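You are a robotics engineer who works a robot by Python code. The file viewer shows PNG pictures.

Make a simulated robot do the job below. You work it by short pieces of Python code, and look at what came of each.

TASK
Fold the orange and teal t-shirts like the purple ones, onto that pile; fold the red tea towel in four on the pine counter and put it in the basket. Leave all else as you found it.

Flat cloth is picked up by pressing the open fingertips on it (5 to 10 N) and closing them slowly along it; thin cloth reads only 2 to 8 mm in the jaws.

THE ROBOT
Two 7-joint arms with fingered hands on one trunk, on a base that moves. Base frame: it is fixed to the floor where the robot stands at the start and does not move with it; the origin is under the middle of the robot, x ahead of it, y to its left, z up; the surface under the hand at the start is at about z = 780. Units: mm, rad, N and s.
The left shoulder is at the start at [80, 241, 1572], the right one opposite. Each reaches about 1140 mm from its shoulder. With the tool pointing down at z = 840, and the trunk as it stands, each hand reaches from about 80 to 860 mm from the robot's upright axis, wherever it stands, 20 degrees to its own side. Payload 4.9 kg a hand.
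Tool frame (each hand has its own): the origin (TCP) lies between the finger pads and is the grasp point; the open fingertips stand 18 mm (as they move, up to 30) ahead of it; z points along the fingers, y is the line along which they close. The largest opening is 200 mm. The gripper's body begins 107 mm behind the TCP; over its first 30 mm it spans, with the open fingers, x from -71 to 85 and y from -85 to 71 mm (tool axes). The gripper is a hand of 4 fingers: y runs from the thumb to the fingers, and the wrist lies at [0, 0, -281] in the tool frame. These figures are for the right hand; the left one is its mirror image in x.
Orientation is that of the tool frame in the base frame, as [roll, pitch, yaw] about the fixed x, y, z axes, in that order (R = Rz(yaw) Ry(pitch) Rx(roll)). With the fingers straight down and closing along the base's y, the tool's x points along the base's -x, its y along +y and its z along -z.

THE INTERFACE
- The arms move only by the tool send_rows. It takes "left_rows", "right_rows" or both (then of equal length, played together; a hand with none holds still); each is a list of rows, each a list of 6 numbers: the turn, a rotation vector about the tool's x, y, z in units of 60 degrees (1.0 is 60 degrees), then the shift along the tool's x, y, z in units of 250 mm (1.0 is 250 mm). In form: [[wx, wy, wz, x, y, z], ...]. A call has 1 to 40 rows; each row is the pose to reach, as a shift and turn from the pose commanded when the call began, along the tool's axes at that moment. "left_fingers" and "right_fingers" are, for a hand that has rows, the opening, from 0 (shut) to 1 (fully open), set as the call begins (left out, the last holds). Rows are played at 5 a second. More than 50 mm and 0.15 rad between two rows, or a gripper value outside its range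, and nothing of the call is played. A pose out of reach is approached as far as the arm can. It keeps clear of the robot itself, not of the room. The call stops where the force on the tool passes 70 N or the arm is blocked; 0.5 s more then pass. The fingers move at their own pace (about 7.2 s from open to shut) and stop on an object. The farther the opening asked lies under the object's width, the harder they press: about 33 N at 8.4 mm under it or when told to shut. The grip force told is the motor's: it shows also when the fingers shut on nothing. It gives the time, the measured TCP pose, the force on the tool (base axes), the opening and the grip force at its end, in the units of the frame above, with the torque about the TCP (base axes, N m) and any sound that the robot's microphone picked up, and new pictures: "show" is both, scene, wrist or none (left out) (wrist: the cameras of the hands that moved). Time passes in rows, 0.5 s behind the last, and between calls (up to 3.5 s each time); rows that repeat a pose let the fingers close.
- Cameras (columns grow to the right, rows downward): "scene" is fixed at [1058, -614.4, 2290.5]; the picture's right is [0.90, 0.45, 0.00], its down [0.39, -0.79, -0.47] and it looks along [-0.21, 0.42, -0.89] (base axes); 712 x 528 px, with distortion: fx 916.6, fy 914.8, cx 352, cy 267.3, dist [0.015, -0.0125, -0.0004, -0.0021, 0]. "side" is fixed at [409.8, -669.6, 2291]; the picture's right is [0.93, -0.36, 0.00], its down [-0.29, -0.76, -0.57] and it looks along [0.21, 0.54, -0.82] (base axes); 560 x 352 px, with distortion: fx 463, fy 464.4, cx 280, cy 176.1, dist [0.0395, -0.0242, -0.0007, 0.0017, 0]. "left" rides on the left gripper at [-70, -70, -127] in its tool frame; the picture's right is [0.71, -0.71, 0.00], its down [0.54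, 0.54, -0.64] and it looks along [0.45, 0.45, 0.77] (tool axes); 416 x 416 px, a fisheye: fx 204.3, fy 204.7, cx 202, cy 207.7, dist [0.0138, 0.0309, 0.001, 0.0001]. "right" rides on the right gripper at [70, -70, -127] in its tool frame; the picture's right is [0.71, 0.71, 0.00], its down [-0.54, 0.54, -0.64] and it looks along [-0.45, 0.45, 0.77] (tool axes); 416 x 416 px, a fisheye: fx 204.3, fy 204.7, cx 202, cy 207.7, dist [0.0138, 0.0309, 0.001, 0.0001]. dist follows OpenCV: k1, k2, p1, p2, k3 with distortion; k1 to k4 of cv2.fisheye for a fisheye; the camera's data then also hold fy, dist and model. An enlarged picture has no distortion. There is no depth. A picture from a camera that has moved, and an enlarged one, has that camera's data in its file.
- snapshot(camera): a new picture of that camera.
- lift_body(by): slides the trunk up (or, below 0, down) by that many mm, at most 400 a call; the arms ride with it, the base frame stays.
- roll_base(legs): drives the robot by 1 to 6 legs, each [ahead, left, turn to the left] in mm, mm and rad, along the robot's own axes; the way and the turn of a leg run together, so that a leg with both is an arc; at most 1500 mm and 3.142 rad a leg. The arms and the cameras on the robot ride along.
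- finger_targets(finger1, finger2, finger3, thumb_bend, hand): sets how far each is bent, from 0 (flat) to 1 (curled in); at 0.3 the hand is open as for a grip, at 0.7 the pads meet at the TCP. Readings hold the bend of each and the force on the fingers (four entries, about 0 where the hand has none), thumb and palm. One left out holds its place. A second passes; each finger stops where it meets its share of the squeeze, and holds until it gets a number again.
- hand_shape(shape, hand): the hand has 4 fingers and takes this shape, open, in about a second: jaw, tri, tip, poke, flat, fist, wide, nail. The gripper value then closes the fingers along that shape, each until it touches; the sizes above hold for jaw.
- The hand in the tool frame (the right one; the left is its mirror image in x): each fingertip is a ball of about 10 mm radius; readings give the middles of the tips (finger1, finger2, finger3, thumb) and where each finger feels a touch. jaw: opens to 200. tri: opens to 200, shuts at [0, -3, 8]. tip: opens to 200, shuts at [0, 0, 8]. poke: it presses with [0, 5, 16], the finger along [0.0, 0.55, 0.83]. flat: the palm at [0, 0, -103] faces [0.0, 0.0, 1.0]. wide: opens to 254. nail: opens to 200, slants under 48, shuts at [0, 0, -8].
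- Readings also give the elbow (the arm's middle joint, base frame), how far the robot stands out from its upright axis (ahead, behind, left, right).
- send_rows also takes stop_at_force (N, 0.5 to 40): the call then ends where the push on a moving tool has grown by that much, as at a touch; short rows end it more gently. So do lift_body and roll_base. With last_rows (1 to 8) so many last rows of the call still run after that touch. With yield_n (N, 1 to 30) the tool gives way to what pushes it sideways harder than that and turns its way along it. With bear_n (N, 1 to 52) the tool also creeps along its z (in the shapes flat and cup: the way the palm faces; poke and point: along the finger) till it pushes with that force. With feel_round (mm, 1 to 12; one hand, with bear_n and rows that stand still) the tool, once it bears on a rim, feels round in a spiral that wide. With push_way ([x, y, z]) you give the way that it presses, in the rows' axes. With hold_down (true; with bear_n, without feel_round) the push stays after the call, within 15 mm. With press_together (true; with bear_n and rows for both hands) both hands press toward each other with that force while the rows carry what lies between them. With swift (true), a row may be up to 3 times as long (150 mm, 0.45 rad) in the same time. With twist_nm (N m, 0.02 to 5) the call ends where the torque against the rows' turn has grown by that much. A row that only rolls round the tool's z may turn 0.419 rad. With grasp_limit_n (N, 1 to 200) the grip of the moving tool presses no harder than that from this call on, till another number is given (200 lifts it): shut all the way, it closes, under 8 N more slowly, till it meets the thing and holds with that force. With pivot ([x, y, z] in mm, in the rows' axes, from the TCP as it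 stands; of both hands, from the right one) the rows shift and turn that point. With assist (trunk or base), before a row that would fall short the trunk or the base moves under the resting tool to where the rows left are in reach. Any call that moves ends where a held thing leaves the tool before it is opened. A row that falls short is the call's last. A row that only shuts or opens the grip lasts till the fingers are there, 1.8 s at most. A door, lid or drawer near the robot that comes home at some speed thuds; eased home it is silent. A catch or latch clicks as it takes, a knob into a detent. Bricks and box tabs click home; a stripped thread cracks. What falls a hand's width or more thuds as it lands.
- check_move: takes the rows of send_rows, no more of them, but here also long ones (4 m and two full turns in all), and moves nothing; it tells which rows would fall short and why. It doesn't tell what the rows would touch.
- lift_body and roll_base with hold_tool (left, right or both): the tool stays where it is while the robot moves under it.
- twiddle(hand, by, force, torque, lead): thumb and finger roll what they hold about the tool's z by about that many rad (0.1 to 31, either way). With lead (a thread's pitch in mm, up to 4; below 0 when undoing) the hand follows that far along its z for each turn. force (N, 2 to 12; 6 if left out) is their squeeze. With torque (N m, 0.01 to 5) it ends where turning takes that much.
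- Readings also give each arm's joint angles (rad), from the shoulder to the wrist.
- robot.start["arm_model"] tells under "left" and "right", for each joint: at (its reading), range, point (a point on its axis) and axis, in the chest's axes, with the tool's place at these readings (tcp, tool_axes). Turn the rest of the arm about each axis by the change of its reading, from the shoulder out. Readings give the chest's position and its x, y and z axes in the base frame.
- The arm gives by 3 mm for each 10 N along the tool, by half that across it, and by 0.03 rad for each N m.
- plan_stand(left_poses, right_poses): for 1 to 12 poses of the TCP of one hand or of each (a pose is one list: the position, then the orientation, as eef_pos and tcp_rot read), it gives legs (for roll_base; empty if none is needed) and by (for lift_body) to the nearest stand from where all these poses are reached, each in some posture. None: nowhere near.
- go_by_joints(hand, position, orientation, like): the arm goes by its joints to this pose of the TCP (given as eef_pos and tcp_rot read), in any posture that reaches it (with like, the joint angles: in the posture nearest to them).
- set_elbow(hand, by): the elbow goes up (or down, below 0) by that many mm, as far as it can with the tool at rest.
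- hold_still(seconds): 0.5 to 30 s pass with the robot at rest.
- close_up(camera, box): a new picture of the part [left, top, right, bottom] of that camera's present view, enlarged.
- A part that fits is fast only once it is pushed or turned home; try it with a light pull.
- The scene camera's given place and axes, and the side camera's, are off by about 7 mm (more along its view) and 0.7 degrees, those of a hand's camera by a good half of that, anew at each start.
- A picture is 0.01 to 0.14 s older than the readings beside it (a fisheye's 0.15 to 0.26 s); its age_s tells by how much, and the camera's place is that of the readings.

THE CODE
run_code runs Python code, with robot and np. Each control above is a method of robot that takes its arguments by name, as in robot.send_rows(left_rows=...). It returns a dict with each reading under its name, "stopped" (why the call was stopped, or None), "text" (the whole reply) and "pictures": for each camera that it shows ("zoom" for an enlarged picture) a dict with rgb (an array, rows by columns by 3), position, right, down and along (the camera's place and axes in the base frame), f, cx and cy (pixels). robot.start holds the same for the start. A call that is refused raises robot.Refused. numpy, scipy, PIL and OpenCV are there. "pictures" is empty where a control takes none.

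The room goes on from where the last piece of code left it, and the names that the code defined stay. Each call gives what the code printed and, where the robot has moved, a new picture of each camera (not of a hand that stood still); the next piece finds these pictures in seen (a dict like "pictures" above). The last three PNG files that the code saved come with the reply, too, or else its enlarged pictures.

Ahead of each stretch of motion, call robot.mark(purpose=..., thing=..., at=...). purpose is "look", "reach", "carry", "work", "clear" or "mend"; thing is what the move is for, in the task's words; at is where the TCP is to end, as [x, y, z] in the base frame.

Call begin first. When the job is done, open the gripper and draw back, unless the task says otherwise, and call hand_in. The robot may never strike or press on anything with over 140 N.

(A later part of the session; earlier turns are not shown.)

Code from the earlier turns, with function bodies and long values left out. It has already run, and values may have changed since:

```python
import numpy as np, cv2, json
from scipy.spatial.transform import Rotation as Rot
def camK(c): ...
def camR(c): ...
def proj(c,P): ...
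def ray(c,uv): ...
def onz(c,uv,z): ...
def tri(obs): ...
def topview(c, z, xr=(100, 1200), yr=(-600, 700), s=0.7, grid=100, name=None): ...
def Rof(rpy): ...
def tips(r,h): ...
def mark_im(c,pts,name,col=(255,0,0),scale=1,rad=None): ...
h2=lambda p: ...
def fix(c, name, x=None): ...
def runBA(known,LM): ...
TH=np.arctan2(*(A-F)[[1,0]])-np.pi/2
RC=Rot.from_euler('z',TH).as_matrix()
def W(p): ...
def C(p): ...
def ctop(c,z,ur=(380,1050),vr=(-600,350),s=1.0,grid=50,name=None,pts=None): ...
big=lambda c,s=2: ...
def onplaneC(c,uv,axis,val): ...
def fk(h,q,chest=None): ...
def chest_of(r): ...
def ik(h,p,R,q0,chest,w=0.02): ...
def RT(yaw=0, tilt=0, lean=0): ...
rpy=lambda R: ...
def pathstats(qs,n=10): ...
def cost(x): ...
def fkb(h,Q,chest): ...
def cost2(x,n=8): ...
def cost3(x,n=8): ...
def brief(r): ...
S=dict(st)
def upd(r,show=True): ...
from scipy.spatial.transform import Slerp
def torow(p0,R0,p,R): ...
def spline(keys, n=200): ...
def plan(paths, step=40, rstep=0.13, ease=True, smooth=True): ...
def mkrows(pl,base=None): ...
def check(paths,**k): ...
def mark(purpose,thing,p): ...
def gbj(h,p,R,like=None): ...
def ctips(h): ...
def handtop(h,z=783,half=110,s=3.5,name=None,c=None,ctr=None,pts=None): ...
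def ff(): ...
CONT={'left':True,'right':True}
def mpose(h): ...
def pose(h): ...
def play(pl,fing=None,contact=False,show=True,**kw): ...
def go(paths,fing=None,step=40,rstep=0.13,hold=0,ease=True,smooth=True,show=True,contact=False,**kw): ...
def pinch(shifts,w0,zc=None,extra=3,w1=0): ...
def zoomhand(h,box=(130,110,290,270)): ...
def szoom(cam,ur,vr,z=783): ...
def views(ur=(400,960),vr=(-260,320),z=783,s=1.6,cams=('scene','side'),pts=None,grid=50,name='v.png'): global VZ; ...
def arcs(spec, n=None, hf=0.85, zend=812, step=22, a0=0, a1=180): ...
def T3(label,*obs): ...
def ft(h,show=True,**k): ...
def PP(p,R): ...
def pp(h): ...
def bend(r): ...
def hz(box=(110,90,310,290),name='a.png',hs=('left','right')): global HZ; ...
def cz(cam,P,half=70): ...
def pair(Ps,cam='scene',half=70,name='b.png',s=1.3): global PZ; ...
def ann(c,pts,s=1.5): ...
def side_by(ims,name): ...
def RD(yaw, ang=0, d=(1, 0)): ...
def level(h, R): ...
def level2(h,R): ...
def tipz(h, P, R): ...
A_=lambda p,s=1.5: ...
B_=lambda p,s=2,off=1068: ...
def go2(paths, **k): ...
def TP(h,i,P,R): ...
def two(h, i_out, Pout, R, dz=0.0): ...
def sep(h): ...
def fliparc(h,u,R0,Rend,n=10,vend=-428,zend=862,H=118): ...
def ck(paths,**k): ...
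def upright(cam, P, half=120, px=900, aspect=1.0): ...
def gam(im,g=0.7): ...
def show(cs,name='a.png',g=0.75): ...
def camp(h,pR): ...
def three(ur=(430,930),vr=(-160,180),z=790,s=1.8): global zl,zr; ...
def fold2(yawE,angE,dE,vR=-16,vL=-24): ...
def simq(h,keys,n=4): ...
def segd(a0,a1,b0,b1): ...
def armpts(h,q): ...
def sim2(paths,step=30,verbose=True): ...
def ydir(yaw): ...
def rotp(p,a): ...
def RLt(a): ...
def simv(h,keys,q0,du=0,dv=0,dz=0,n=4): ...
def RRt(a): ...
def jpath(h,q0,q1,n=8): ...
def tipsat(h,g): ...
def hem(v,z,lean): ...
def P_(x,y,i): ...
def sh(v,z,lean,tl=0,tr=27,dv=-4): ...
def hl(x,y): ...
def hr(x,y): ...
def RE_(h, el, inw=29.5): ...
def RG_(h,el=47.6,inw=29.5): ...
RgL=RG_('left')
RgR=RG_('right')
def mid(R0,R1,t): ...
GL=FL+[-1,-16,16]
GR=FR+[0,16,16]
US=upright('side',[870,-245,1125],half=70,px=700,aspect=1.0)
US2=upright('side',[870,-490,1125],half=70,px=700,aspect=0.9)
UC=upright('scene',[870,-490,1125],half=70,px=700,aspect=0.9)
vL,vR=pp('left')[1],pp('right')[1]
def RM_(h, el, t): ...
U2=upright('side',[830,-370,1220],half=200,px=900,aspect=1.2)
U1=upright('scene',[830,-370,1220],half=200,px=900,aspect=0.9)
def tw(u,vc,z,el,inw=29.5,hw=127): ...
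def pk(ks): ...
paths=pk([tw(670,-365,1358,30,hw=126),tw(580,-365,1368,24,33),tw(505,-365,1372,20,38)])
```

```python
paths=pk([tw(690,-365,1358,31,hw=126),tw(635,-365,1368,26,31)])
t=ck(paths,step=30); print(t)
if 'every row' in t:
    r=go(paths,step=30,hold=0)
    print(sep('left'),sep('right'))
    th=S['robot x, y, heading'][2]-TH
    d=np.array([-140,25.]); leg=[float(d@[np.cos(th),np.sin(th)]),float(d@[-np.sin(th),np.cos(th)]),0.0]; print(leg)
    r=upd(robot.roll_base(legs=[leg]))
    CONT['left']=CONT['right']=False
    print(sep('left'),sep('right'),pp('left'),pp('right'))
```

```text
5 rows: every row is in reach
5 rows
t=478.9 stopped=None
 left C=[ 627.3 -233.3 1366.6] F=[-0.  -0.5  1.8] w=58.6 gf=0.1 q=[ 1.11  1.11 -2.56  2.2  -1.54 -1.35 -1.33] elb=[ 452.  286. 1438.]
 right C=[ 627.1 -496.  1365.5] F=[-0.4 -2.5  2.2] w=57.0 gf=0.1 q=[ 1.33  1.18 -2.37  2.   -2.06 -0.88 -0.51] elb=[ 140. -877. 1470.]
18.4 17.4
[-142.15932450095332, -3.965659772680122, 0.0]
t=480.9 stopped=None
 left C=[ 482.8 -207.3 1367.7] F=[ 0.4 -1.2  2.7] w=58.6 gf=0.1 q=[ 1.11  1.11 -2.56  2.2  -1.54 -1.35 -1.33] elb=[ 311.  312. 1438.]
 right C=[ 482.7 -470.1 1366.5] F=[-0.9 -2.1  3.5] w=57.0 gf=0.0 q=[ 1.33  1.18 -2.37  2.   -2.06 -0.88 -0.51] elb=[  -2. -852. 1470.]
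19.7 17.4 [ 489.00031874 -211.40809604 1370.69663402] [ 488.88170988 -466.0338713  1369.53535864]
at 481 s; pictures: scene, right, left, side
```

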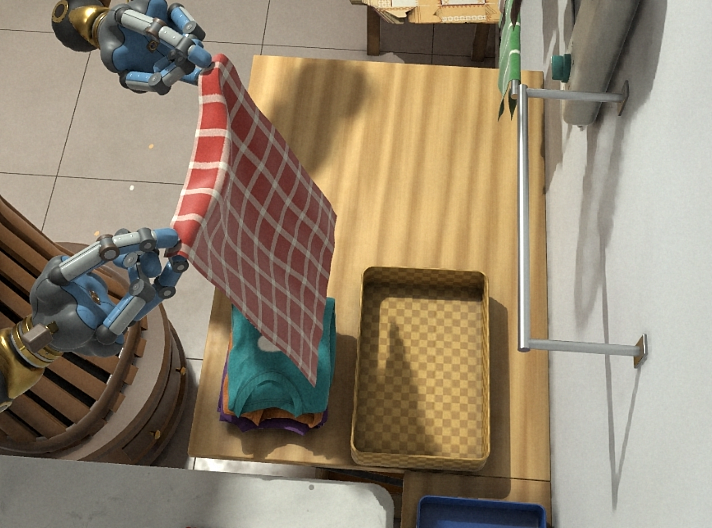

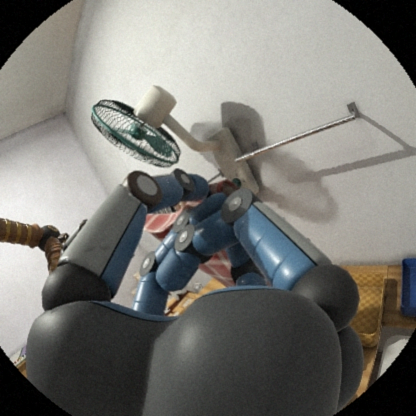

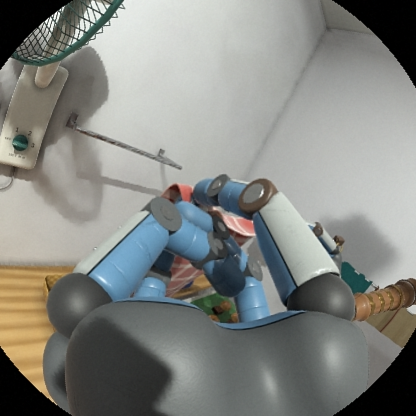

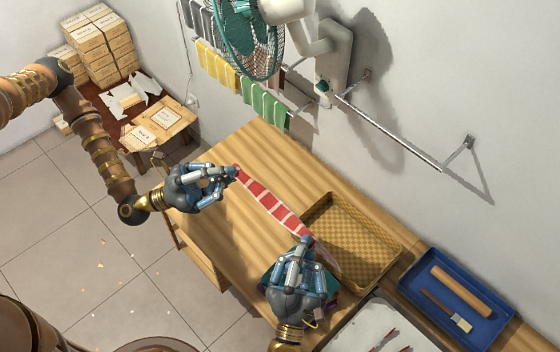

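```python
paths=pk([tw(492,-280,1370,18,30),tw(492,-150,1368,6),tw(482,-40,1355,-5)])
print(ck(paths,step=35)); sim2(paths,step=40)
for h in paths:
    q=simv(h,paths[h],S[h+'_joint angles'])
    ks=[tw(482,-40,1215,-5),tw(600,-40,1100,-30),tw(770,-40,960,-48),tw(690,-40,975,-48),tw(550,-40,925,-45),tw(490,-40,806,-42)]
    simv(h,[k[h] for k in ks],q,dz=-140)
```

```text
9 rows: left hand would fall short: row 2, 3, 4, 5 (row 2: joint 3 at its end (1 is at the shoulder); short by 16.0 mm and 0.035 rad; another posture of the arm reaches the last pose; with assist the robot looks for a place from which the
0 [[547, 483], [483, 371]] {'left': ([2.2, -1.6, -1.1, -1.3], np.float64(0.0), [219, 352, 1417]), 'right': ([2.1, -2.0, -0.8, -0.6], np.float64(0.0), [-7, -846, 1454])}
2 [[542, 479], [480, 368]] {'left': ([2.3, -1.6, -0.6, -1.1], np.float64(0.02), [44, 385, 1406]), 'right': ([2.2, -1.6, -0.6, -1.0], np.float64(0.0), [-6, -816, 1407])}
4 [[538, 477], [477, 367]] {'left': ([2.4, -1.6, -0.7, -0.9], np.float64(0.0), [39, 442, 1515]), 'right': ([2.3, -1.1, -0.7, -1.4], np.float64(0.0), [74, -790, 1398])}
6 [[538, 477], [477, 367]] {'left': ([2.4, -1.6, -0.7, -0.6], np.float64(0.0), [37, 466, 1619]), 'right': ([2.3, -0.8, -0.9, -1.6], np.float64(0.0), [141, -742, 1381])}
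7 [[538, 477], [478, 367]] {'left': ([2.4, -1.6, -0.7, -0.5], np.float64(0.01), [36, 468, 1653]), 'right': ([2.3, -0.7, -1.0, -1.7], np.float64(0.0), [160, -718, 1371])}
left [ 485. -149. 1368.] [ 1.64  1.   -2.56  2.3  -1.61 -0.84 -1.24] 0.028 elb [ 122.  370. 1396.] wr [ 257.   -8. 1294.]
left [ 485.  -19. 1367.] [ 1.86  1.29 -2.54  2.4  -1.56 -0.69 -0.94] 0.0 elb [  39.  440. 1509.] wr [ 242.  119. 1342.]
left [ 475.   91. 1356.] [ 1.86  1.62 -2.56  2.37 -1.62 -0.72 -0.52] 0.009 elb [  36.  468. 1653.] wr [ 233.  229. 1377.]
left [ 475.   91. 1216.] [ 1.86  1.62 -2.56  2.37 -1.62 -0.72 -0.52] 0.009 elb [  36.  468. 1513.] wr [ 233.  229. 1237.]
left [ 594.   91. 1103.] [ 1.51  1.63 -2.45  2.11 -1.12 -0.45 -0.43] 0.0 elb [ 192.  446. 1524.] wr [ 382.  229. 1226.]
left [765.  91. 965.] [ 1.26  1.28 -2.14  1.43 -1.07  0.18 -0.35] 0.0 elb [ 289.  370. 1381.] wr [ 602.  229. 1147.]
left [685.  91. 980.] [ 1.32  1.45 -2.33  1.69 -1.04 -0.03 -0.28] 0.0 elb [ 272.  401. 1444.] wr [ 522.  229. 1162.]
left [545.  91. 930.] [ 1.48  1.4  -2.55  1.89 -1.13 -0.27 -0.41] 0.0 elb [ 197.  430. 1421.] wr [ 372.  229. 1103.]
left [485.  91. 811.] [ 1.78  1.06 -2.56  1.65 -2.03 -0.14  0.07] 0.001 elb [  73.  392. 1278.] wr [303. 229. 974.]
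right [ 485. -411. 1368.] [ 1.34  1.1  -2.33  2.13 -1.82 -0.66 -0.73] 0.0 elb [  -9. -837. 1439.] wr [ 254. -551. 1293.]
right [ 485. -281. 1367.] [ 1.13  0.98 -2.28  2.27 -1.09 -0.69 -1.43] 0.0 elb [  67. -791. 1396.] wr [ 242. -419. 1342.]
right [ 475. -171. 1356.] [ 0.81  0.89 -2.16  2.3  -0.7  -0.95 -1.7 ] 0.0 elb [ 156. -717. 1367.] wr [ 232. -309. 1377.]
right [ 475. -171. 1216.] [ 0.81  0.89 -2.16  2.3  -0.7  -0.95 -1.7 ] 0.0 elb [ 156. -717. 1227.] wr [ 232. -309. 1237.]
right [ 594. -171. 1103.] [ 0.59  1.04 -1.95  1.97 -0.07 -0.78 -1.64] 0.0 elb [ 244. -695. 1288.] wr [ 382. -309. 1226.]
right [ 765. -171.  965.] [ 0.13  1.27 -2.09  1.15  0.58 -0.21 -1.6 ] 0.0 elb [ 361. -556. 1377.] wr [ 602. -309. 1147.]
right [ 685. -171.  980.] [ 0.31  1.21 -2.01  1.47  0.39 -0.44 -1.58] 0.0 elb [ 328. -623. 1352.] wr [ 522. -309. 1162.]
right [ 545. -171.  930.] [ 0.56  0.95 -2.09  1.75 -0.01 -0.64 -1.55] 0.0 elb [ 230. -670. 1250.] wr [ 372. -309. 1103.]
right [ 485. -171.  811.] [ 0.72  0.67 -2.2   1.56 -0.39 -0.5  -1.51] 0.0 elb [ 133. -638. 1161.] wr [ 303. -309.  974.]
at 485 s; pictures: scene, side
```

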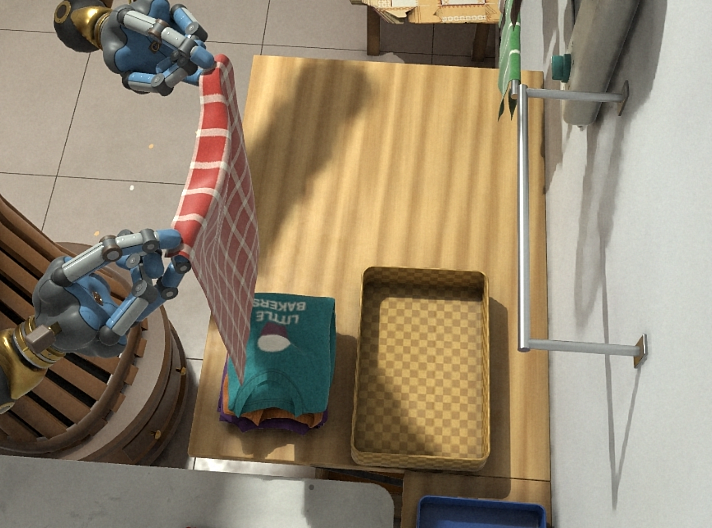

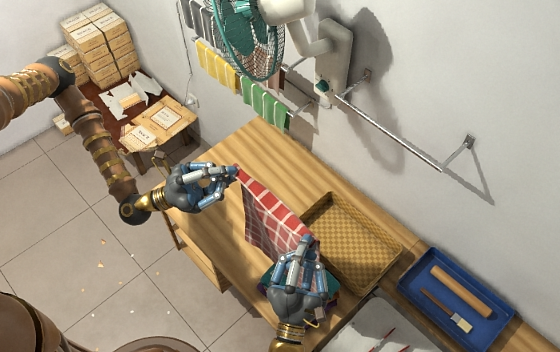

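```python
def simb(h,keys,q0,du=0,dv=0,dz=0,dth=0,n=5,start=None):
    cp,ca=chest_of(S); xy=S['robot x, y, heading']; b=np.array([xy[0],xy[1],0]); Rz_=Rot.from_euler('z',dth,degrees=True).as_matrix()
    cp=b+Rz_@(cp-b)+W([du,dv,dz]); ca=ca@Rz_.T; q=np.array(q0,float)
    P,R=fk(h,q,(cp,ca)); prev=(C(P[-1]),RC.T@R); print(h,'start',np.round(prev[0]))
    for p,R in keys:
        sl=Slerp([0,1],Rot.from_matrix([prev[1],R]))
        for i in range(1,n+1): q,e=ik(h,W(prev[0]+(p-prev[0])*i/n),RC@sl(i/n).as_matrix(),q,(cp,ca))
        prev=(p,R); P,_=fk(h,q,(cp,ca)); print('  ',np.round(p),np.round(q,2),round(e,3),'elb',np.round(C(P[3])))
    return q
ks=[tw(495,-40,1210,15),tw(610,-40,1100,-20),tw(770,-40,960,-45),tw(690,-40,975,-45),tw(550,-40,925,-45),tw(495,-40,806,-45)]
for kw in (dict(dv=300),dict(dth=28),dict(dv=150,dth=13)):
    print(kw)
    for h in('left','right'): simb(h,[k[h] for k in ks],S[h+'_joint angles'],dz=-150,**kw)
U1=upright('scene',[500,-340,1150],half=300,px=900,aspect=0.8); U2=upright('side',[500,-340,1150],half=280,px=900,aspect=1.0)
show([U1,U2],'a.png',0.8)
```

```text
{'dv': 300}
left start [ 478.   92. 1220.]
   [ 488.   91. 1208.] [ 1.16  1.09 -2.53  2.28 -1.34 -1.27 -1.35] 0.0 elb [ 289.  618. 1283.]
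   [ 603.   91. 1102.] [ 1.07  1.22 -2.28  2.18 -0.57 -0.97 -1.21] 0.0 elb [ 339.  613. 1340.]
   [765.  91. 965.] [ 0.76  1.33 -2.21  1.56 -0.04 -0.41 -1.06] 0.0 elb [ 431.  518. 1388.]
   [685.  91. 980.] [ 0.86  1.33 -2.25  1.81 -0.08 -0.58 -1.07] 0.0 elb [ 410.  555. 1389.]
   [545.  91. 930.] [ 1.    1.17 -2.4   2.01 -0.31 -0.79 -1.09] 0.0 elb [ 350.  585. 1315.]
   [490.  91. 811.] [ 1.07  0.94 -2.53  1.79 -0.58 -0.73 -1.  ] 0.0 elb [ 289.  564. 1227.]
right start [ 477. -171. 1218.]
   [ 488. -171. 1208.] [ 1.37  1.21 -2.34  2.09 -1.87 -0.68 -0.56] 0.0 elb [ -22. -559. 1329.]
   [ 603. -171. 1102.] [ 1.04  1.38 -2.23  1.93 -1.01 -0.37 -0.7 ] 0.0 elb [ 122. -553. 1408.]
   [ 765. -171.  965.] [ 0.61  1.25 -2.05  1.18 -0.81  0.2  -0.56] 0.0 elb [ 263. -433. 1358.]
   [ 685. -171.  980.] [ 0.72  1.4  -2.24  1.49 -0.79 -0.01 -0.48] 0.0 elb [ 240. -480. 1414.]
   [ 545. -171.  930.] [ 0.87  1.39 -2.44  1.76 -0.83 -0.24 -0.56] 0.0 elb [ 181. -521. 1404.]
   [ 490. -171.  811.] [ 1.05  1.07 -2.43  1.58 -1.1  -0.13 -0.61] 0.0 elb [  95. -503. 1276.]
{'dth': 28}
left start [ 418.   53. 1220.]
   [ 488.   91. 1208.] [ 0.98  1.47 -2.51  2.04 -1.61 -1.09 -0.58] 0.0 elb [  88.  468. 1442.]
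   [ 603.   91. 1102.] [ 0.76  1.59 -2.44  1.87 -1.16 -0.62 -0.3 ] 0.0 elb [ 183.  426. 1497.]
   [765.  91. 965.] [ 0.29  1.48 -2.56  1.08 -2.08 -0.35  1.22] 0.001 elb [ 316.  275. 1443.]
   [685.  91. 980.] [ 0.58  1.45 -2.32  1.42 -2.09 -0.11  0.91] 0.0 elb [ 243.  367. 1436.]
   [545.  91. 930.] [ 0.98  1.19 -2.21  1.7  -2.35  0.14  0.72] 0.0 elb [  88.  430. 1328.]
   [490.  91. 811.] [ 1.03  1.01 -2.33  1.52 -2.43  0.    0.64] 0.0 elb [  55.  398. 1257.]
right start [ 541. -180. 1218.]
   [ 488. -171. 1208.] [ 1.49  0.93 -2.56  2.3  -1.43 -1.03 -1.45] 0.001 elb [ 210. -715. 1220.]
   [ 603. -171. 1102.] [ 1.3   1.03 -2.24  2.21 -0.53 -0.89 -1.49] 0.0 elb [ 290. -708. 1265.]
   [ 765. -171.  965.] [ 0.92  1.22 -2.11  1.61  0.12 -0.46 -1.37] 0.0 elb [ 420. -626. 1343.]
   [ 685. -171.  980.] [ 1.04  1.19 -2.15  1.85  0.04 -0.62 -1.38] 0.0 elb [ 388. -663. 1331.]
   [ 545. -171.  930.] [ 1.23  1.02 -2.35  2.03 -0.24 -0.78 -1.37] 0.0 elb [ 306. -688. 1257.]
   [ 490. -171.  811.] [ 1.35  0.82 -2.51  1.81 -0.53 -0.66 -1.28] 0.0 elb [ 236. -662. 1186.]
{'dv': 150, 'dth': 13}
left start [ 466.   67. 1220.]
   [ 488.   91. 1208.] [ 1.15  1.3  -2.54  2.23 -1.46 -1.13 -1.01] 0.0 elb [ 181.  573. 1366.]
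   [ 603.   91. 1102.] [ 0.96  1.45 -2.37  2.09 -0.76 -0.77 -0.85] 0.0 elb [ 266.  542. 1436.]
   [765.  91. 965.] [ 0.63  1.4  -2.29  1.42 -0.48 -0.16 -0.61] 0.0 elb [ 362.  433. 1416.]
   [685.  91. 980.] [ 0.71  1.48 -2.38  1.69 -0.44 -0.34 -0.63] 0.0 elb [ 346.  467. 1450.]
   [545.  91. 930.] [ 0.84  1.38 -2.51  1.92 -0.55 -0.57 -0.71] 0.0 elb [ 298.  505. 1403.]
   [490.  91. 811.] [ 0.99  1.08 -2.56  1.72 -0.76 -0.49 -0.8 ] 0.0 elb [ 217.  503. 1279.]
right start [ 524. -190. 1218.]
   [ 488. -171. 1208.] [ 1.58  1.   -2.46  2.25 -1.63 -0.66 -1.09] 0.0 elb [  38. -649. 1249.]
   [ 603. -171. 1102.] [ 1.18  1.23 -2.24  2.12 -0.6  -0.62 -1.25] 0.0 elb [ 204. -654. 1342.]
   [ 765. -171.  965.] [ 0.71  1.36 -2.23  1.46 -0.11 -0.18 -1.04] 0.0 elb [ 363. -537. 1398.]
   [ 685. -171.  980.] [ 0.83  1.39 -2.27  1.73 -0.14 -0.34 -1.06] 0.0 elb [ 332. -581. 1409.]
   [ 545. -171.  930.] [ 1.03  1.25 -2.4   1.95 -0.33 -0.52 -1.13] 0.0 elb [ 252. -624. 1344.]
   [ 490. -171.  811.] [ 1.17  0.98 -2.5   1.75 -0.6  -0.43 -1.12] 0.0 elb [ 175. -602. 1241.]
at 486 s; pictures: a.png
```

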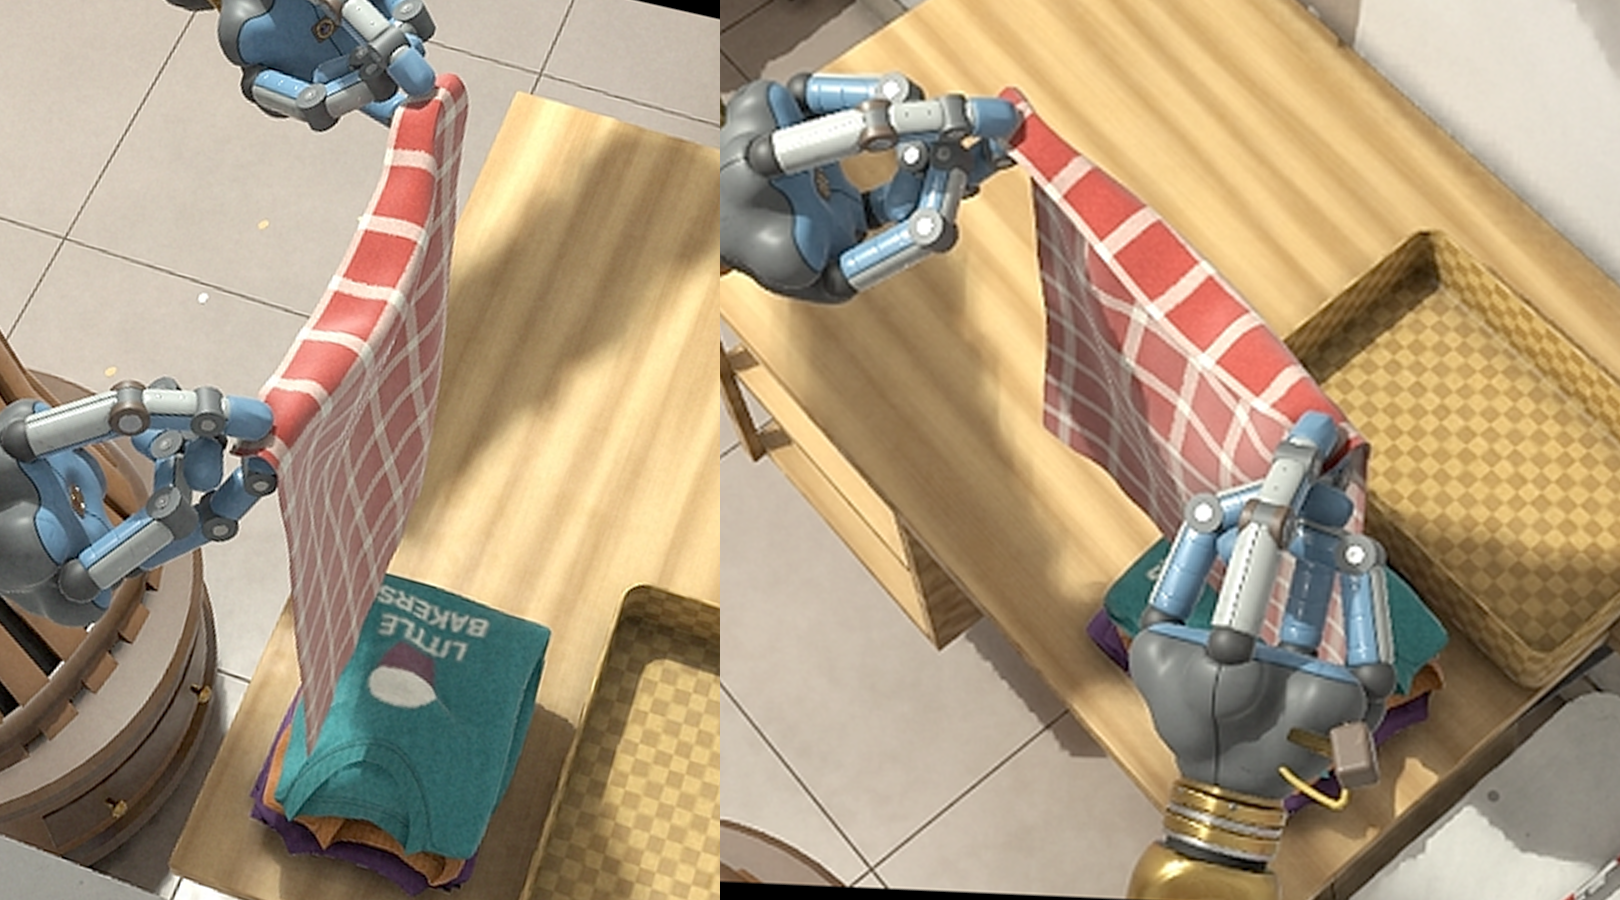

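```python
brief(S); print(sep('left'),sep('right'),pp('left'),pp('right'))
T3('bottom right',(U1,(310,752)),(U2,(1290-720,700)))
print('bottom left (side, at u=495..505)',[np.round(C(onz(U2,(1045-720,428),z))) for z in (960,980,1000)])
print('bottom right (scene)',[np.round(C(onz(U1,(310,752),z))) for z in (960,980,1000)])
ks=[tw(500,-40,1205,12),tw(610,-40,1100,-25),tw(760,-40,965,-58),tw(690,-40,975,-58),tw(550,-40,925,-55),tw(497,-40,806,-50)]
for h in('left','right'): simb(h,[k[h] for k in ks],S[h+'_joint angles'],dz=-155,dv=170,dth=11.7)
```

```text
t=480.9 stopped=None
 left C=[ 482.8 -207.3 1367.7] F=[ 0.4 -1.2  2.7] w=58.6 gf=0.1 q=[ 1.11  1.11 -2.56  2.2  -1.54 -1.35 -1.33] elb=[ 311.  312. 1438.]
 right C=[ 482.7 -470.1 1366.5] F=[-0.9 -2.1  3.5] w=57.0 gf=0.0 q=[ 1.33  1.18 -2.37  2.   -2.06 -0.88 -0.51] elb=[  -2. -852. 1470.]
19.7 17.4 [ 489.00031874 -211.40809604 1370.69663402] [ 488.88170988 -466.0338713  1369.53535864]
bottom right [ 510.1 -461.   915. ] [5.3 5.3]
bottom left (side, at u=495..505) [array([ 505., -194.,  960.]), array([ 500., -203.,  980.]), array([ 494., -212., 1000.])]
bottom right (scene) [array([ 517., -483.,  960.]), array([ 520., -490.,  980.]), array([ 523., -497., 1000.])]
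left start [ 468.   75. 1215.]
   [ 493.   91. 1204.] [ 1.15  1.29 -2.53  2.27 -1.37 -1.13 -1.07] 0.0 elb [ 199.  585. 1359.]
   [ 604.   91. 1103.] [ 0.94  1.49 -2.34  2.14 -0.59 -0.76 -0.9 ] 0.0 elb [ 288.  552. 1449.]
   [756.  91. 971.] [ 0.52  1.56 -2.41  1.41 -0.12 -0.   -0.62] 0.0 elb [ 404.  409. 1478.]
   [686.  91. 981.] [ 0.6   1.61 -2.43  1.66 -0.13 -0.16 -0.63] 0.0 elb [ 388.  442. 1502.]
   [546.  91. 931.] [ 0.76  1.48 -2.5   1.94 -0.3  -0.47 -0.72] 0.0 elb [ 340.  498. 1439.]
   [493.  91. 811.] [ 0.91  1.14 -2.56  1.76 -0.59 -0.51 -0.8 ] 0.0 elb [ 262.  508. 1297.]
right start [ 521. -183. 1213.]
   [ 493. -171. 1204.] [ 1.56  1.05 -2.43  2.27 -1.55 -0.63 -1.08] 0.0 elb [  33. -643. 1261.]
   [ 604. -171. 1103.] [ 1.12  1.35 -2.24  2.13 -0.49 -0.6  -1.18] 0.0 elb [ 219. -644. 1388.]
   [ 756. -171.  971.] [ 0.55  1.56 -2.42  1.41  0.11  0.02 -0.86] 0.0 elb [ 397. -481. 1478.]
   [ 686. -171.  981.] [ 0.66  1.59 -2.4   1.65  0.07 -0.13 -0.89] 0.0 elb [ 373. -523. 1492.]
   [ 546. -171.  931.] [ 0.88  1.42 -2.43  1.94 -0.15 -0.41 -0.99] 0.0 elb [ 300. -593. 1414.]
   [ 493. -171.  811.] [ 1.06  1.09 -2.5   1.76 -0.48 -0.4  -1.06] 0.0 elb [ 208. -592. 1274.]
at 486 s; pictures: none, as the robot has not moved
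```

```python
for els in [(10,-10,-22,-26,-38,-48),(5,-40,-80,-80,-65,-52)]:
    ks=[tw(500,-40,1205,els[0]),tw(610,-40,1100,els[1]),tw(760,-40,965,els[2]),tw(690,-40,975,els[3]),tw(550,-40,925,els[4]),tw(497,-40,806,els[5])]
    print(els)
    for h in('left','right'): simb(h,[k[h] for k in ks],S[h+'_joint angles'],dz=-155,dv=170,dth=11.7)
```

```text
(10, -10, -22, -26, -38, -48)
left start [ 468.   75. 1215.]
   [ 493.   91. 1204.] [ 1.15  1.31 -2.52  2.29 -1.33 -1.11 -1.07] 0.0 elb [ 198.  587. 1364.]
   [ 603.   91. 1101.] [ 1.    1.33 -2.38  2.06 -0.96 -0.86 -0.9 ] 0.0 elb [ 257.  555. 1378.]
   [754.  91. 968.] [ 0.77  1.2  -2.25  1.47 -1.   -0.5  -0.56] 0.0 elb [ 319.  469. 1326.]
   [684.  91. 978.] [ 0.82  1.28 -2.35  1.7  -0.82 -0.59 -0.69] 0.0 elb [ 311.  499. 1360.]
   [545.  91. 929.] [ 0.88  1.31 -2.52  1.94 -0.66 -0.69 -0.76] 0.0 elb [ 292.  522. 1367.]
   [492.  91. 811.] [ 0.94  1.12 -2.56  1.76 -0.64 -0.52 -0.81] 0.0 elb [ 251.  510. 1288.]
right start [ 521. -183. 1213.]
   [ 493. -171. 1204.] [ 1.55  1.07 -2.43  2.29 -1.48 -0.63 -1.12] 0.0 elb [  37. -647. 1268.]
   [ 603. -171. 1101.] [ 1.27  1.11 -2.25  2.05 -0.94 -0.55 -1.17] 0.0 elb [ 149. -633. 1290.]
   [ 754. -171.  968.] [ 0.96  0.97 -2.    1.47 -0.92 -0.23 -0.98] 0.0 elb [ 240. -544. 1246.]
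   [ 684. -171.  978.] [ 1.01  1.12 -2.19  1.7  -0.72 -0.39 -1.03] 0.0 elb [ 238. -586. 1295.]
   [ 545. -171.  929.] [ 1.09  1.2  -2.42  1.93 -0.57 -0.52 -1.06] 0.0 elb [ 215. -618. 1321.]
   [ 492. -171.  811.] [ 1.08  1.07 -2.51  1.75 -0.57 -0.42 -1.02] 0.0 elb [ 202. -592. 1269.]
(5, -40, -80, -80, -65, -52)
left start [ 468.   75. 1215.]
   [ 493.   91. 1204.] [ 1.16  1.34 -2.5   2.34 -1.22 -1.08 -1.09] 0.0 elb [ 198.  592. 1378.]
   [ 605.   91. 1104.] [ 0.87  1.66 -2.31  2.14 -0.25 -0.59 -0.85] 0.0 elb [ 316.  532. 1526.]
   [759.  91. 972.] [ 0.34  1.61 -2.56  1.11 -0.09  0.52 -0.28] 0.0 elb [ 433.  336. 1496.]
   [689.  91. 982.] [ 0.42  1.71 -2.56  1.42 -0.12  0.33 -0.26] 0.0 elb [ 421.  372. 1540.]
   [547.  91. 931.] [ 0.64  1.6  -2.56  1.9  -0.25 -0.31 -0.5 ] 0.0 elb [ 377.  458. 1492.]
   [493.  91. 811.] [ 0.89  1.17 -2.56  1.76 -0.55 -0.49 -0.79] 0.0 elb [ 272.  505. 1306.]
right start [ 521. -183. 1213.]
   [ 493. -171. 1204.] [ 1.5   1.13 -2.42  2.34 -1.29 -0.67 -1.2 ] 0.0 elb [  58. -660. 1294.]
   [ 605. -171. 1104.] [ 0.98  1.58 -2.23  2.14 -0.13 -0.53 -1.09] 0.0 elb [ 276. -626. 1489.]
   [ 759. -171.  972.] [ 0.6   1.3  -1.9   1.11  1.95 -0.79 -2.89] 0.0 elb [ 377. -480. 1380.]
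   [ 689. -171.  982.] [ 0.73  1.37 -2.01  1.42  1.84 -0.68 -2.69] 0.0 elb [ 351. -534. 1408.]
   [ 547. -171.  931.] [ 1.08  1.19 -2.16  1.89  0.86 -0.54 -2.13] 0.0 elb [ 223. -615. 1326.]
   [ 493. -171.  811.] [ 1.38  0.85 -2.34  1.76  0.35 -0.38 -2.22] 0.0 elb [  90. -578. 1195.]
at 486 s; pictures: none, as the robot has not moved
```

```python
mark('carry','red tea towel (to the pine counter)',[495,-40,1215])
r=upd(robot.roll_base(legs=[[-17,169,0.204]]),False)
CONT['left']=CONT['right']=False
print(r['stopped'],np.round(pp('left')),np.round(pp('right')),sep('left'),sep('right'))
if r['stopped'] is None and pp('right')[1]>-215:
    r=upd(robot.lift_body(by=-150))
    print(np.round(pp('left')),np.round(pp('right')),sep('left'),sep('right'))
xy=S['robot x, y, heading']; print(C([xy[0],xy[1],0]),np.degrees(xy[2]-TH))
U1=upright('scene',[500,-50,1000],half=280,px=900,aspect=0.8); U2=upright('side',[500,-50,1000],half=260,px=900,aspect=1.0)
show([U1,U2],'a.png',0.8)
```

```text
None [ 484.   72. 1370.] [ 534. -178. 1369.] 18.9 17.4
t=490.6 stopped=None
 left C=[ 476.9   71.8 1217.1] F=[-0.6 -2.9  2. ] w=58.6 gf=0.1 q=[ 1.11  1.11 -2.56  2.2  -1.54 -1.35 -1.32] elb=[ 203.  546. 1288.]
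 right C=[ 528.7 -185.9 1215.8] F=[-0.1 -3.9  2.4] w=57.0 gf=0.1 q=[ 1.33  1.18 -2.37  2.   -2.06 -0.88 -0.51] elb=[ 127. -656. 1321.]
[ 484.   69. 1220.] [ 534. -181. 1219.] 18.9 17.4
[-73.87535757 -31.92070715   0.        ] -0.4353050090327011
at 491 s; pictures: scene, right, left, side, a.png
```

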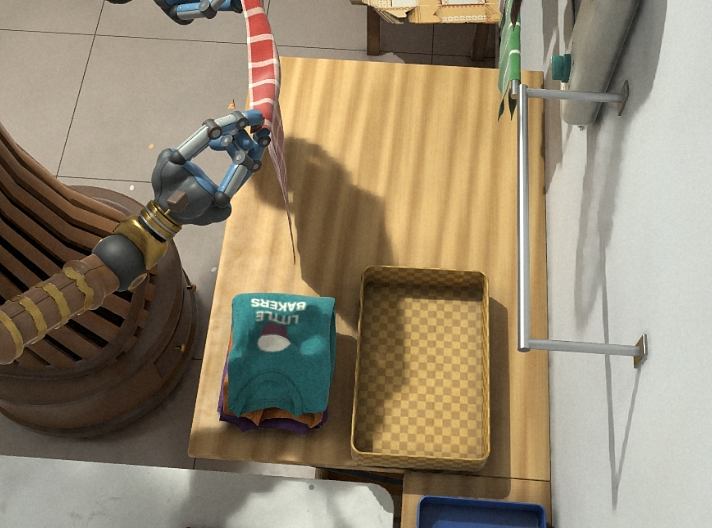

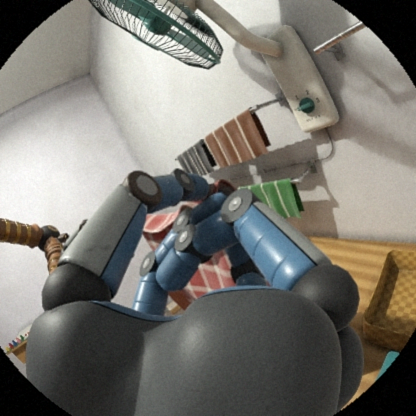

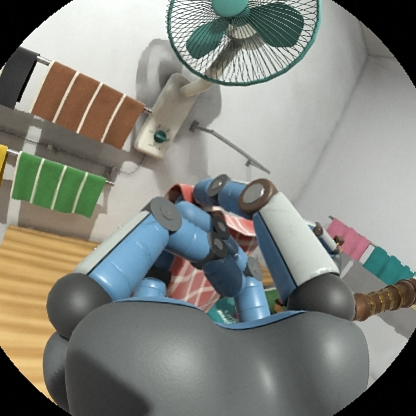

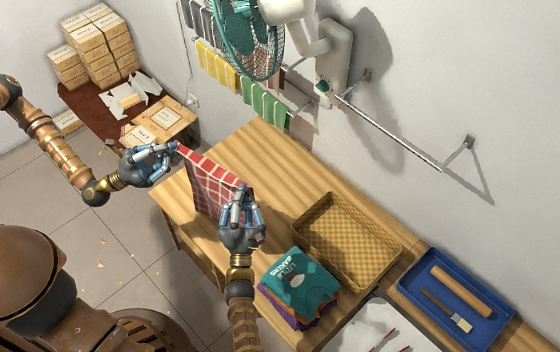

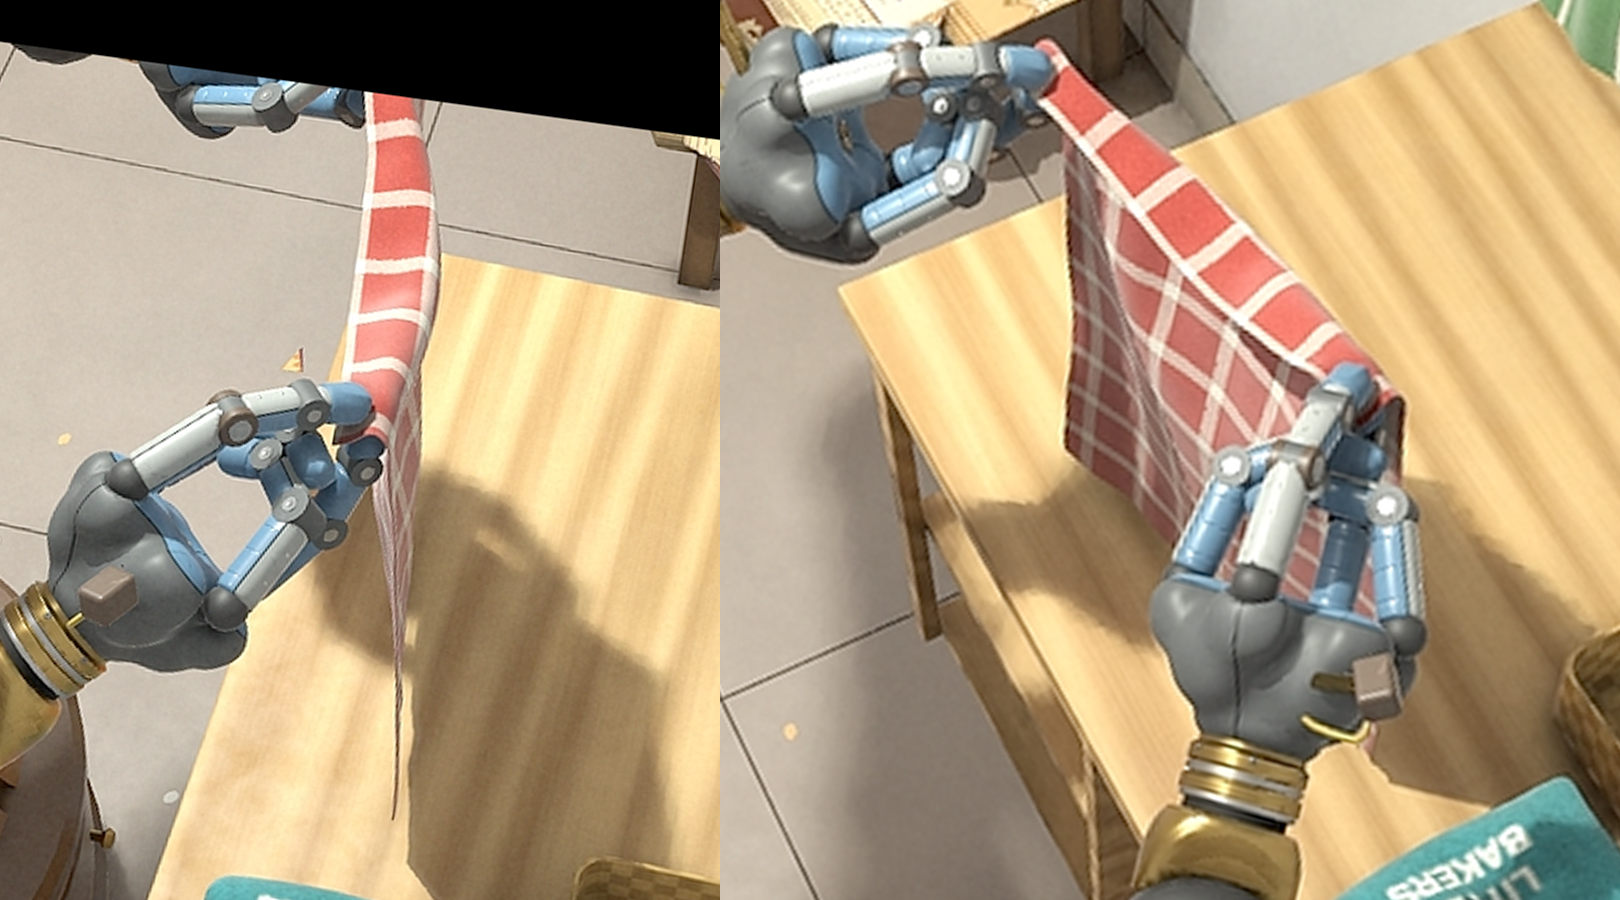

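```python
T3('bottom right',(U1,(393,820)),(U2,(1368-720,760)))
ks=[tw(492,-10,1220,16),tw(490,10,1208,10),tw(528,10,1172,0),tw(635,10,1070,-12),tw(775,10,965,-22)]
paths=pk(ks)
t=ck(paths,step=26); print(t); sim2(paths,step=45)
```

```text
bottom right [ 560.  -199.1  811.1] [1.8 1.8]
18 rows: every row is in reach
0 [[546, 480], [484, 369]] {'left': ([2.2, -1.5, -1.3, -1.2], np.float64(0.0), [187, 563, 1310]), 'right': ([2.1, -2.0, -0.8, -0.7], np.float64(0.0), [97, -655, 1298])}
2 [[538, 477], [478, 367]] {'left': ([2.3, -1.5, -1.1, -1.0], np.float64(0.0), [162, 603, 1371]), 'right': ([2.3, -1.6, -0.7, -1.2], np.float64(0.0), [47, -627, 1244])}
4 [[538, 477], [477, 367]] {'left': ([2.3, -1.3, -0.9, -0.9], np.float64(0.0), [164, 611, 1396]), 'right': ([2.3, -1.1, -0.7, -1.4], np.float64(0.0), [96, -626, 1253])}
6 [[538, 477], [477, 367]] {'left': ([2.1, -1.1, -0.8, -0.8], np.float64(0.0), [207, 588, 1386]), 'right': ([2.1, -0.9, -0.6, -1.3], np.float64(0.0), [144, -608, 1252])}
8 [[538, 477], [477, 367]] {'left': ([1.9, -1.1, -0.7, -0.7], np.float64(0.0), [249, 557, 1370]), 'right': ([1.9, -0.8, -0.5, -1.3], np.float64(0.0), [193, -581, 1250])}
10 [[538, 477], [477, 367]] {'left': ([1.6, -1.1, -0.6, -0.5], np.float64(0.0), [283, 521, 1350]), 'right': ([1.6, -0.8, -0.4, -1.2], np.float64(0.0), [233, -546, 1243])}
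12 [[538, 477], [477, 367]] {'left': ([1.4, -1.2, -0.4, -0.4], np.float64(0.0), [309, 485, 1333]), 'right': ([1.4, -0.8, -0.3, -1.1], np.float64(0.0), [263, -510, 1236])}
at 491 s; pictures: scene, side
```

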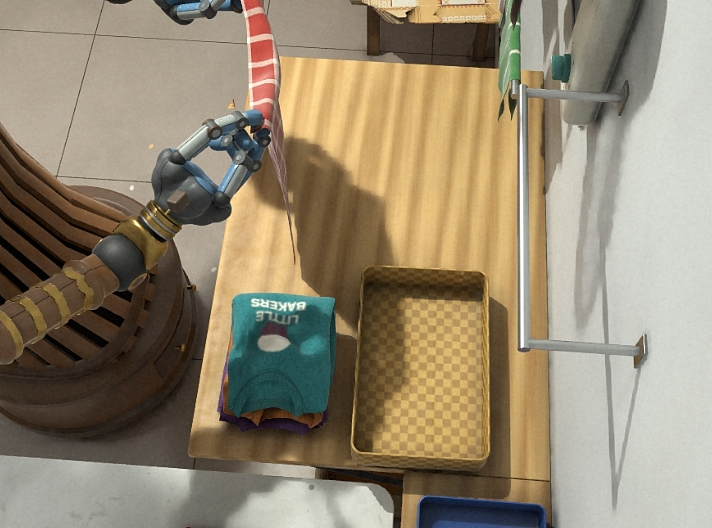

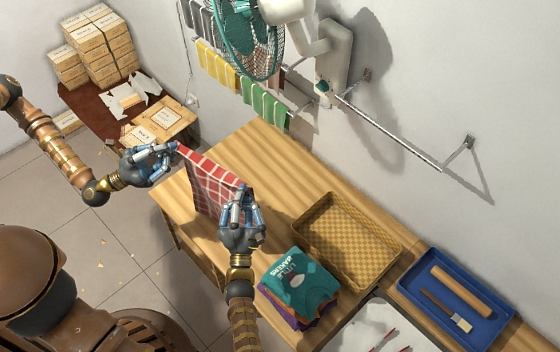

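```python
mark('work','red tea towel (first fold on the counter)',[497,10,806])
r=go({h:v[:2] for h,v in paths.items()},step=18,hold=3,show=False)
print(r['stopped'],sep('left'),sep('right'))
if r['stopped'] is None:
    r=go({h:v[2:] for h,v in paths.items()},step=24,hold=1)
    print(sep('left'),sep('right'))
views(ur=(420,900),vr=(-220,240),z=783,s=2.0)
```

```text
None 18.9 17.2
17 rows
t=497.9 stopped=None
 left C=[768.7 141.  967.3] F=[-0.9 -0.9  2. ] w=58.3 gf=0.0 q=[ 0.89  1.15 -2.19  1.44 -1.21 -0.39 -0.46] elb=[ 290.  497. 1312.]
 right C=[ 768.7 -119.3  968.3] F=[-2.6  0.7  2.1] w=57.0 gf=0.1 q=[ 0.88  0.91 -1.93  1.45 -0.72 -0.26 -1.23] elb=[ 255. -512. 1230.]
18.9 17.2
at 498 s; pictures: scene, right, left, side, v.png
```

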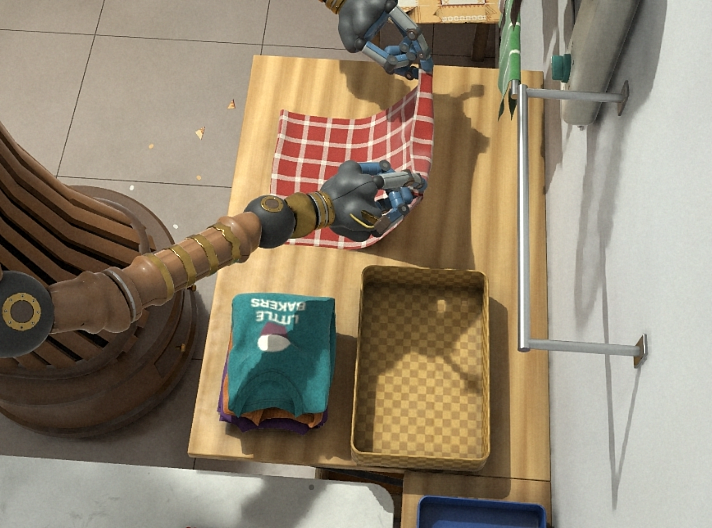

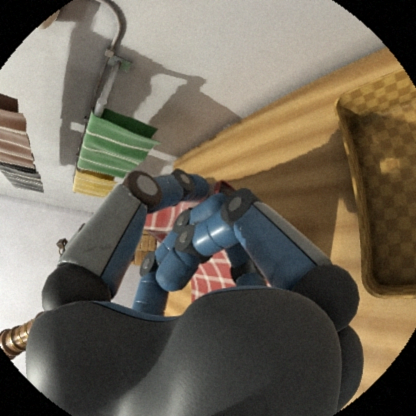

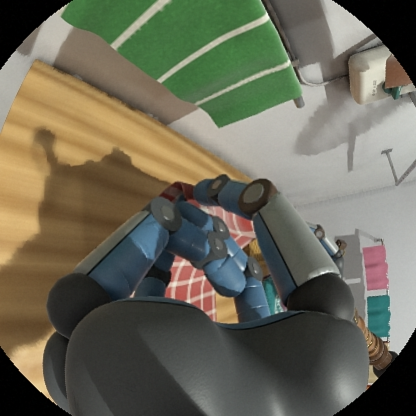

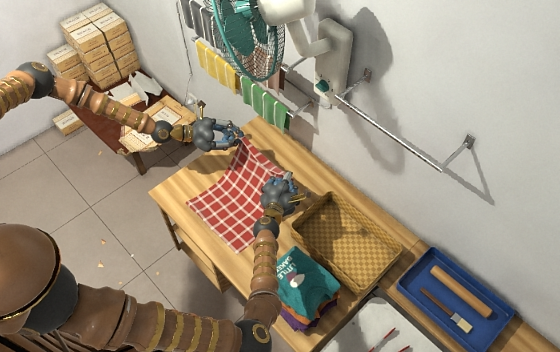

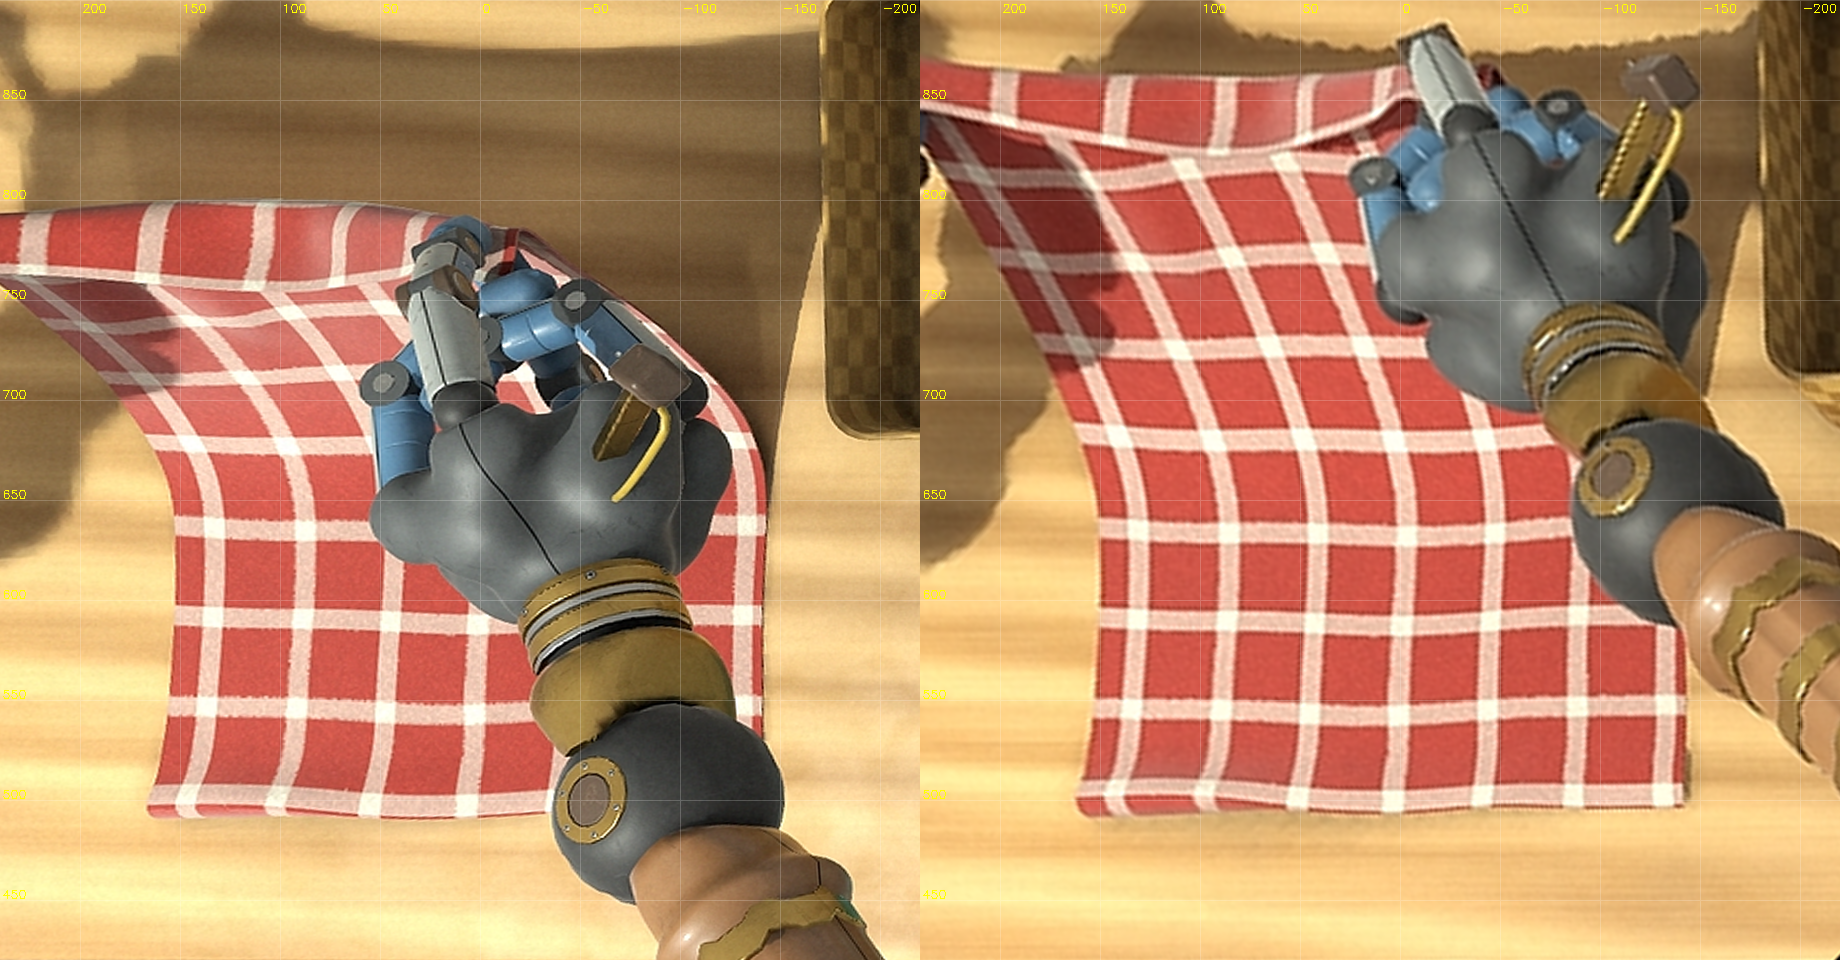

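```python
U1=upright('scene',[500,100,790],half=80,px=800,aspect=1.0); U2=upright('side',[500,10,790],half=130,px=800,aspect=1.4)
show([U1,U2],'a.png',0.9)
```

```text
at 498 s; pictures: a.png
```

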